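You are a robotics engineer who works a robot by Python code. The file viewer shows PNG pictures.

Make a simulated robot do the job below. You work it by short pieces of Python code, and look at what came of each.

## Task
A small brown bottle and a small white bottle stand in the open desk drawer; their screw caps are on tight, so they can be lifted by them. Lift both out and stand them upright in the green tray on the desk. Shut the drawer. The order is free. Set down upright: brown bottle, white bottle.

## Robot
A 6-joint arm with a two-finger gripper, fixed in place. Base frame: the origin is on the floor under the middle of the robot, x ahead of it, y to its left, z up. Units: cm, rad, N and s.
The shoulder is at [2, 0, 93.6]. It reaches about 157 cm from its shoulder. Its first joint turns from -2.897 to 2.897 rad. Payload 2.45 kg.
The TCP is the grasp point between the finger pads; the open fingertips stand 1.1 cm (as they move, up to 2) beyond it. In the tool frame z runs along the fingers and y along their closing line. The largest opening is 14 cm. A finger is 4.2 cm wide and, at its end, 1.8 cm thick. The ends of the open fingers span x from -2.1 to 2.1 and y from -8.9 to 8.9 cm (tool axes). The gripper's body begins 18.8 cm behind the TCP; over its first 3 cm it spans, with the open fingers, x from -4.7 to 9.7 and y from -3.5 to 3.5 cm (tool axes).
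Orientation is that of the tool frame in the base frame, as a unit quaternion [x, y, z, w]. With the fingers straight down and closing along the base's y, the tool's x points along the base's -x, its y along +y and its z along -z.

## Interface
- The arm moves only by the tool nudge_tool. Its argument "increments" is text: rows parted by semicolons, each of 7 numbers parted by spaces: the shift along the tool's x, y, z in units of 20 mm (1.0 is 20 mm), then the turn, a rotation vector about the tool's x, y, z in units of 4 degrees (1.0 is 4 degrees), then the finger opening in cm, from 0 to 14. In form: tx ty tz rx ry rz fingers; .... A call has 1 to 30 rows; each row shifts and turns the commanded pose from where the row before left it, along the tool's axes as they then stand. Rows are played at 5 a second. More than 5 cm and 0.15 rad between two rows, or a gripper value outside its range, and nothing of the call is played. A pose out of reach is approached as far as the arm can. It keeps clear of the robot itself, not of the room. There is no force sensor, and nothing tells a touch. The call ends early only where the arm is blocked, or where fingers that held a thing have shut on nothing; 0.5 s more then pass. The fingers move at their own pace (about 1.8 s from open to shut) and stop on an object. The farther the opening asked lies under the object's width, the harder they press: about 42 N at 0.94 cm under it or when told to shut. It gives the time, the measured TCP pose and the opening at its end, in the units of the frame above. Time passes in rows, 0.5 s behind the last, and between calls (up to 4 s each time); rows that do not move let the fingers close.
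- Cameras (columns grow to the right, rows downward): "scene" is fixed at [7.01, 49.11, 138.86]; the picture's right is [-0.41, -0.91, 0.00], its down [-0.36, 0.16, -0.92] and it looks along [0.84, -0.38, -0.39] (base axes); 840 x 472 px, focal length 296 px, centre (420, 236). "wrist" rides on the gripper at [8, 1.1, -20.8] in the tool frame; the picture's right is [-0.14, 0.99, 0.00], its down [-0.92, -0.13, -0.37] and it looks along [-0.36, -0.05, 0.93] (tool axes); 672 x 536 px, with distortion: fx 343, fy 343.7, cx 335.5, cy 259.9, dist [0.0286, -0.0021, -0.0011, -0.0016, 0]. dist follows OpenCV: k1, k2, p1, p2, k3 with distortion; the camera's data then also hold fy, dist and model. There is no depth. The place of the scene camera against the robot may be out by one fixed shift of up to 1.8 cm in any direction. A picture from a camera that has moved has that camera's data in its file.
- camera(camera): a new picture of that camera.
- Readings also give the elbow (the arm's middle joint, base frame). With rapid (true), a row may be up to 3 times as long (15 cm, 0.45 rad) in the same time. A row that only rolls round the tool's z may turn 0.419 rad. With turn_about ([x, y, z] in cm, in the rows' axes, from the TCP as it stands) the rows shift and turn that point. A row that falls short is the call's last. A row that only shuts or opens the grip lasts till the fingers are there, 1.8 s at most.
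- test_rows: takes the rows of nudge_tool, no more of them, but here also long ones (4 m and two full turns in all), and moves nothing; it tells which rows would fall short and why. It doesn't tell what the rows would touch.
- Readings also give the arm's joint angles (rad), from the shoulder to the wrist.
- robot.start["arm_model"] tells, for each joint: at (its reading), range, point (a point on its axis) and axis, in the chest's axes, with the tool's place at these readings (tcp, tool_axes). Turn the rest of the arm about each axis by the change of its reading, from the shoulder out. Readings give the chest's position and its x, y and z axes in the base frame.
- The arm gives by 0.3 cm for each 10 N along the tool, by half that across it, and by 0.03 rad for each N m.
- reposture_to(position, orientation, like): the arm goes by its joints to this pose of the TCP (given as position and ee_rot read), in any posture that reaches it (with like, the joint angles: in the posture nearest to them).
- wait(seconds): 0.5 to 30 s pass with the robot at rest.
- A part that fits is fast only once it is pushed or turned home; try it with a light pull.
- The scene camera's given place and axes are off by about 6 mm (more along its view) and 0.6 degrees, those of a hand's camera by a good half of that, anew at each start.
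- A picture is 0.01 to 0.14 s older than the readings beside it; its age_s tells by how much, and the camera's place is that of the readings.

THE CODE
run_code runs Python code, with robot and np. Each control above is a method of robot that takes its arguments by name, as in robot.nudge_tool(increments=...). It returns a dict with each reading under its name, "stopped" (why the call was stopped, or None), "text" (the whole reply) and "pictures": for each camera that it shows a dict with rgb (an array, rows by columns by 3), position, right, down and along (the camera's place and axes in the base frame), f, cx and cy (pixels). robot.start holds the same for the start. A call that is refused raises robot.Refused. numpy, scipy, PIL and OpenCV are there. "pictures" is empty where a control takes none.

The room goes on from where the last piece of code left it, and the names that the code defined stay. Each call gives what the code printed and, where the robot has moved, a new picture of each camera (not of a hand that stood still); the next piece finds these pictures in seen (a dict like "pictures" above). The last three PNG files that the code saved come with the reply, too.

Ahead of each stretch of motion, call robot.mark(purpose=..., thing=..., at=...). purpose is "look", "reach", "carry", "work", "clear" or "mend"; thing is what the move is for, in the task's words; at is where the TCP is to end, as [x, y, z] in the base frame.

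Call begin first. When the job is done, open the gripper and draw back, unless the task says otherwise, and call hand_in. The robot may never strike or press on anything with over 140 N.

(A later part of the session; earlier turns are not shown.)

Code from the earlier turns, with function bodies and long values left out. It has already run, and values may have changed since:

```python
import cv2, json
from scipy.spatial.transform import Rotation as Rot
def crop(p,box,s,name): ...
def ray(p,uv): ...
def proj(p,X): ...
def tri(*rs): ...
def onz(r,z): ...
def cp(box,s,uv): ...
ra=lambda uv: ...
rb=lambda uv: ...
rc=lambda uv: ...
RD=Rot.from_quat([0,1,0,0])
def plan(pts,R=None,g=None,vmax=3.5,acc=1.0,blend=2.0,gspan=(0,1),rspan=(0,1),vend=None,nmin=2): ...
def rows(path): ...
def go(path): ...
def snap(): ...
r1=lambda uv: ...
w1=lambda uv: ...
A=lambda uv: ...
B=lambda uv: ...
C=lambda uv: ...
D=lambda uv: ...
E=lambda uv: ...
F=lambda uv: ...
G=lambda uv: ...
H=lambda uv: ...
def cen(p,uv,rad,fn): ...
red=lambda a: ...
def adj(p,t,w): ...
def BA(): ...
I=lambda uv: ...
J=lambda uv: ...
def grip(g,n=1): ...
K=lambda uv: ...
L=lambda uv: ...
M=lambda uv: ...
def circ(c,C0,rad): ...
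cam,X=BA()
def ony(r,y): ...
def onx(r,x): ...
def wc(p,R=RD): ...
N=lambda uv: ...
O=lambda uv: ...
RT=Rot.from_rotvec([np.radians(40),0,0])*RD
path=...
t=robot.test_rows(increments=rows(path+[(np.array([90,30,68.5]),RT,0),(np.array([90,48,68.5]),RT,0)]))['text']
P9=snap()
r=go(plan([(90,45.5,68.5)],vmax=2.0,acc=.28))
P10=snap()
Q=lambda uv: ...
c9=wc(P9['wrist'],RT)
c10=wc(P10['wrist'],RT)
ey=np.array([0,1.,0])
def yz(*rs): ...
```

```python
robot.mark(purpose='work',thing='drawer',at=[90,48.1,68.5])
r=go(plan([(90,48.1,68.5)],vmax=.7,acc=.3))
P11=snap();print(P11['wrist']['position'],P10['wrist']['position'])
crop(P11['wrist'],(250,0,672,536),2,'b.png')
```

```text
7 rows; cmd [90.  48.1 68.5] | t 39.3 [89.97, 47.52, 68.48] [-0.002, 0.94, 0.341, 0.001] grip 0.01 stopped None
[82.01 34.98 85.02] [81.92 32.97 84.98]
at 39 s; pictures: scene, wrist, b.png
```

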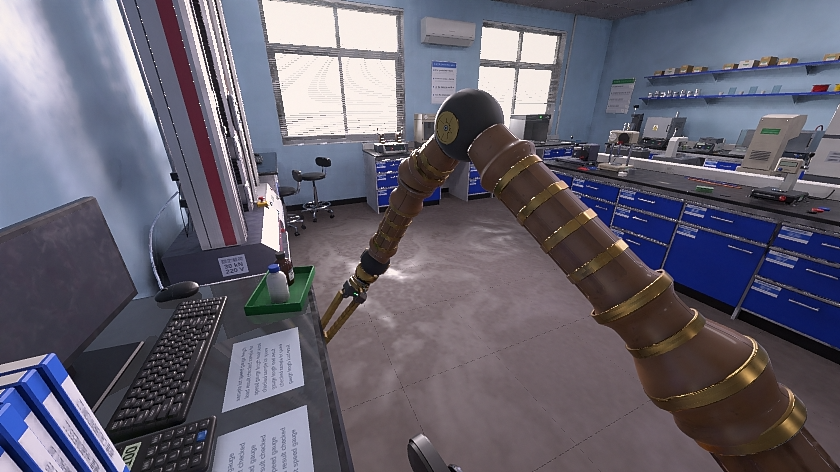

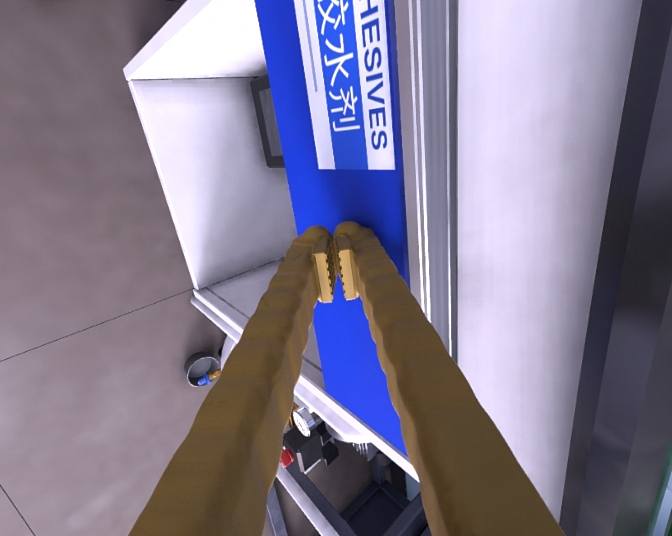

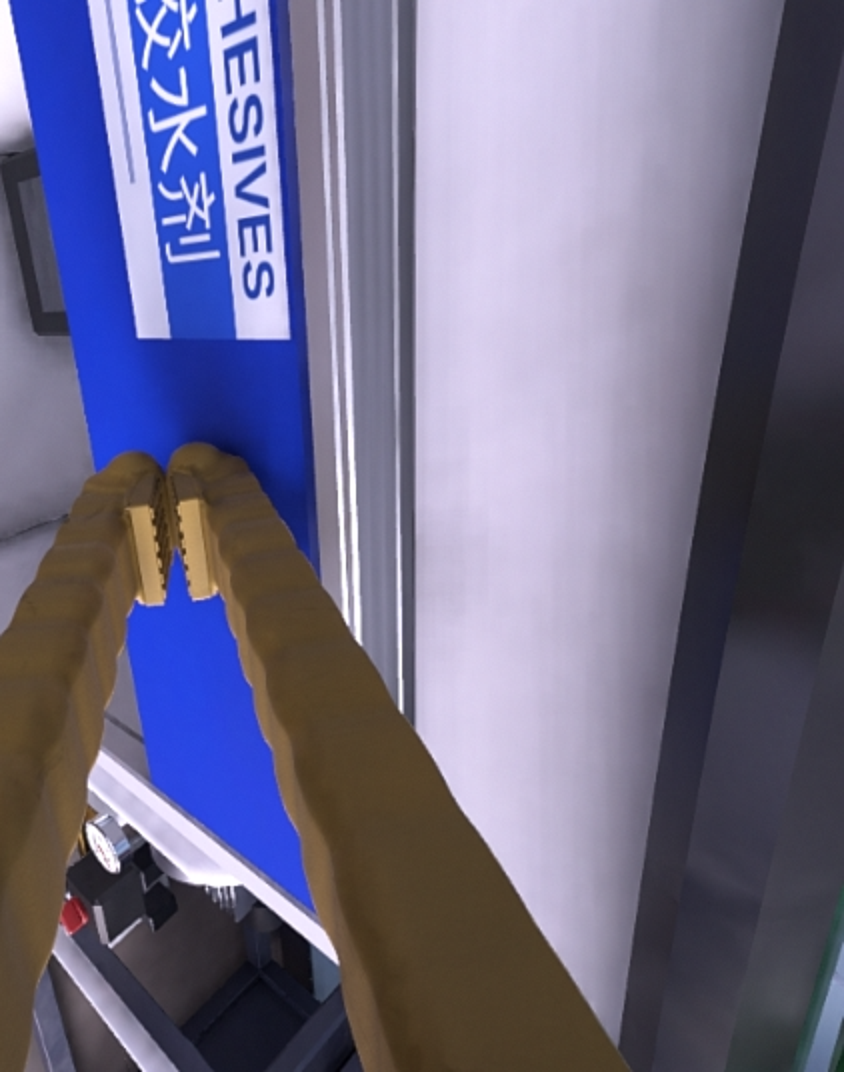

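```python
robot.mark(purpose='clear',thing='drawer',at=[90,28,80])
r=go(plan([(90,43,68.5),(90,28,80)],g=14,blend=3,vmax=3,acc=.7,gspan=(.3,1)))
P12=snap()
c12=wc(P12['wrist'],RT)
im=P12['wrist']['rgb'].copy()
for p in[(84.85,49.95,71.68),(84.8,49.95,64.56),(107.87,49.95,60)]:
    u=proj(c12,p);print(u);cv2.circle(im,(int(round(u[0])),int(round(u[1]))),3,(255,0,0),1)
crop({'rgb':im},(330,60,600,340),4,'a.png')
crop(P12['scene'],(235,220,325,325),10,'b.png')
```

```text
13 rows; cmd [90. 28. 80.] | t 42.3 [90.11, 27.97, 80.01] [0.0, 0.939, 0.343, 0.001] grip 13.95 stopped None
[429.87119346 134.53288534]
[382.77700201 137.95610053]
[373.76266672 288.92583   ]
at 42 s; pictures: scene, wrist, a.png, b.png
```

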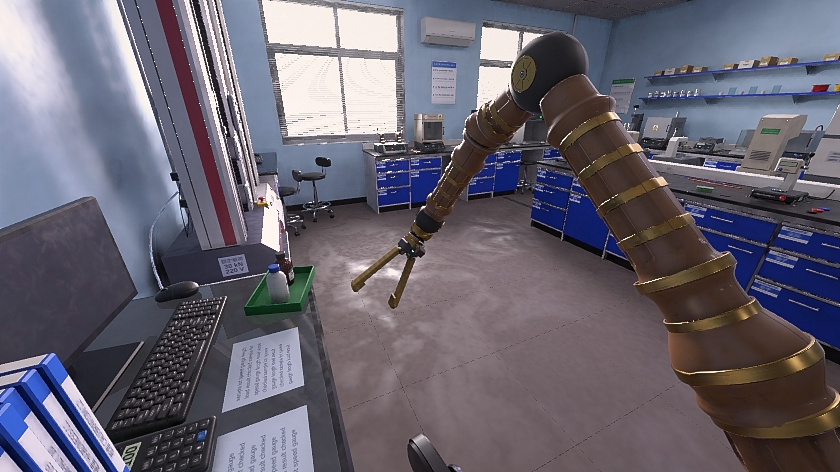

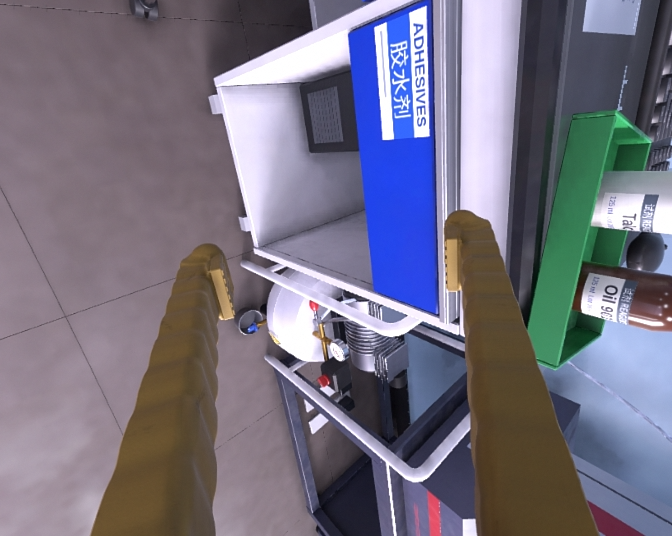

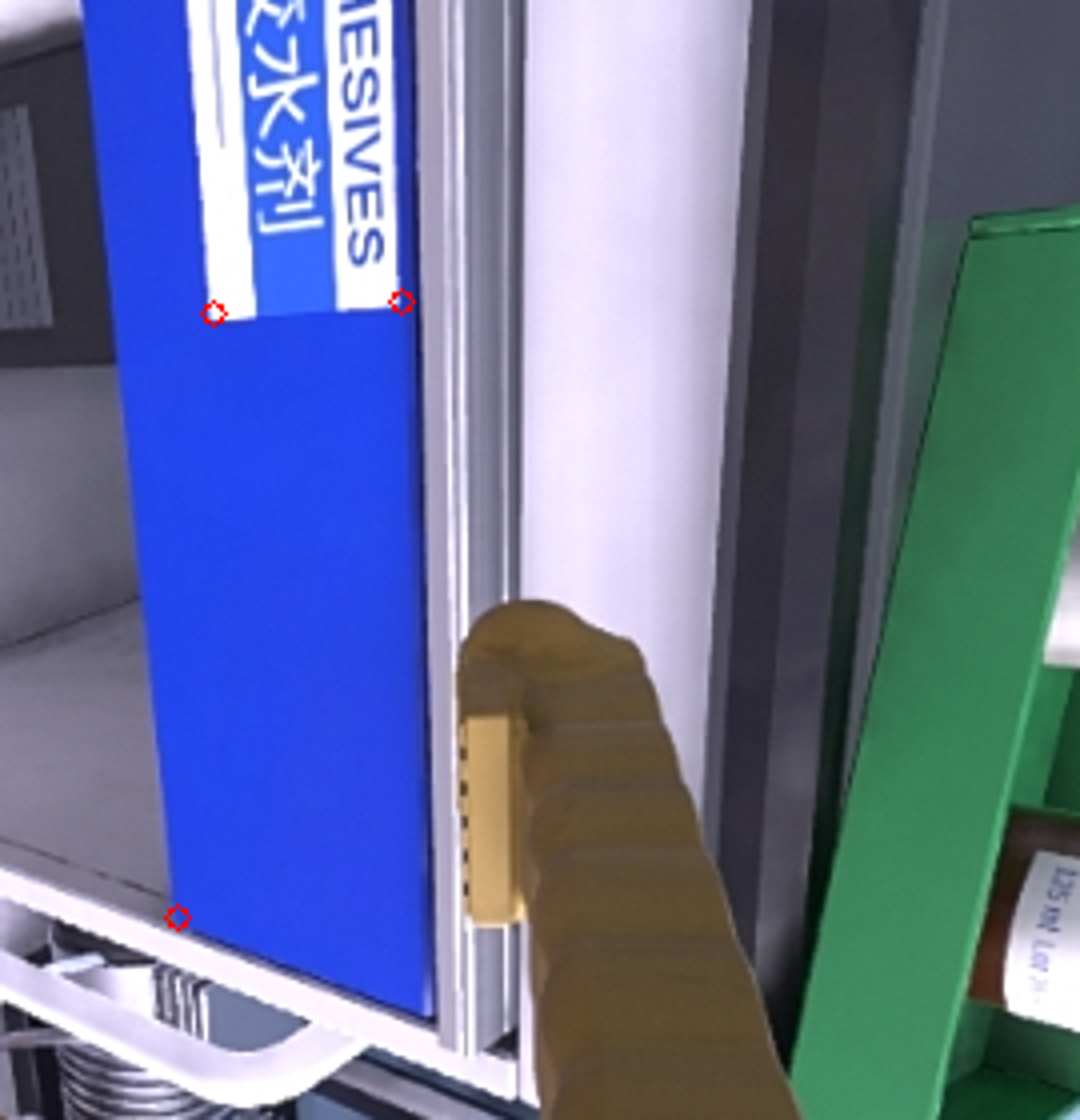

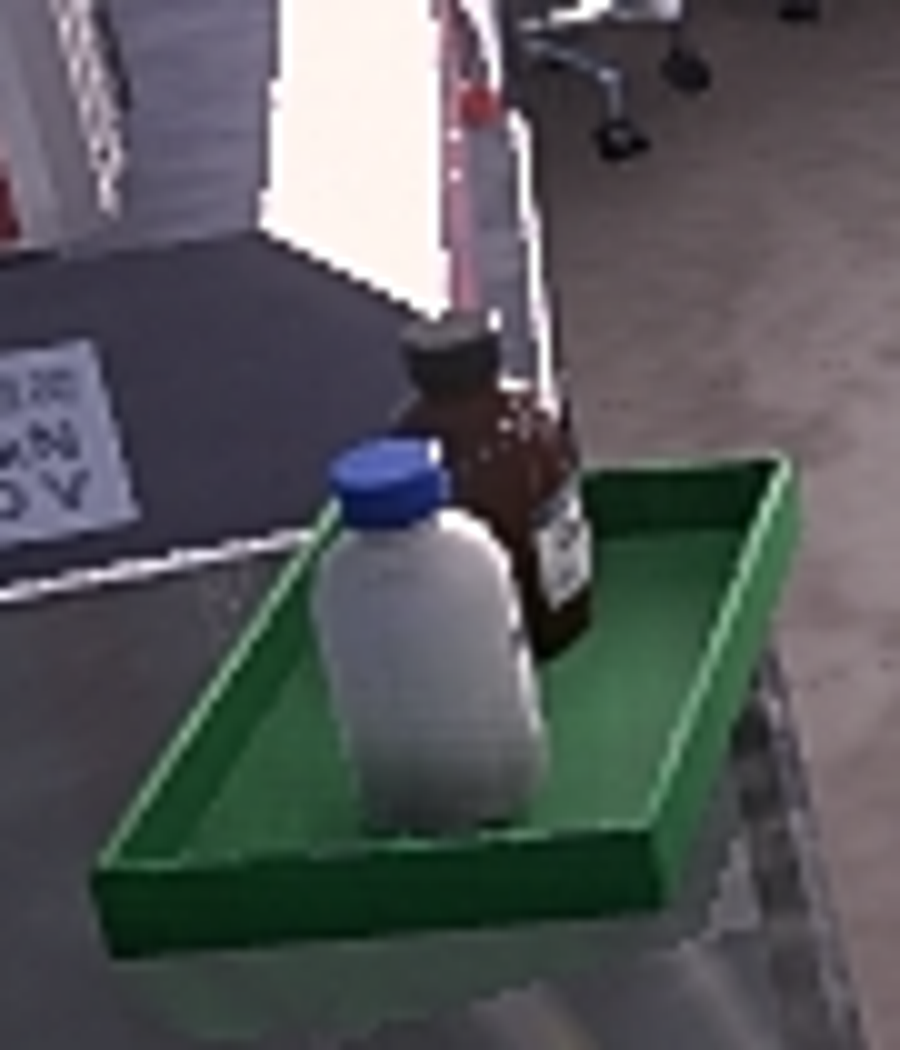

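Request:
hand_in()

```text
Handed in.
```

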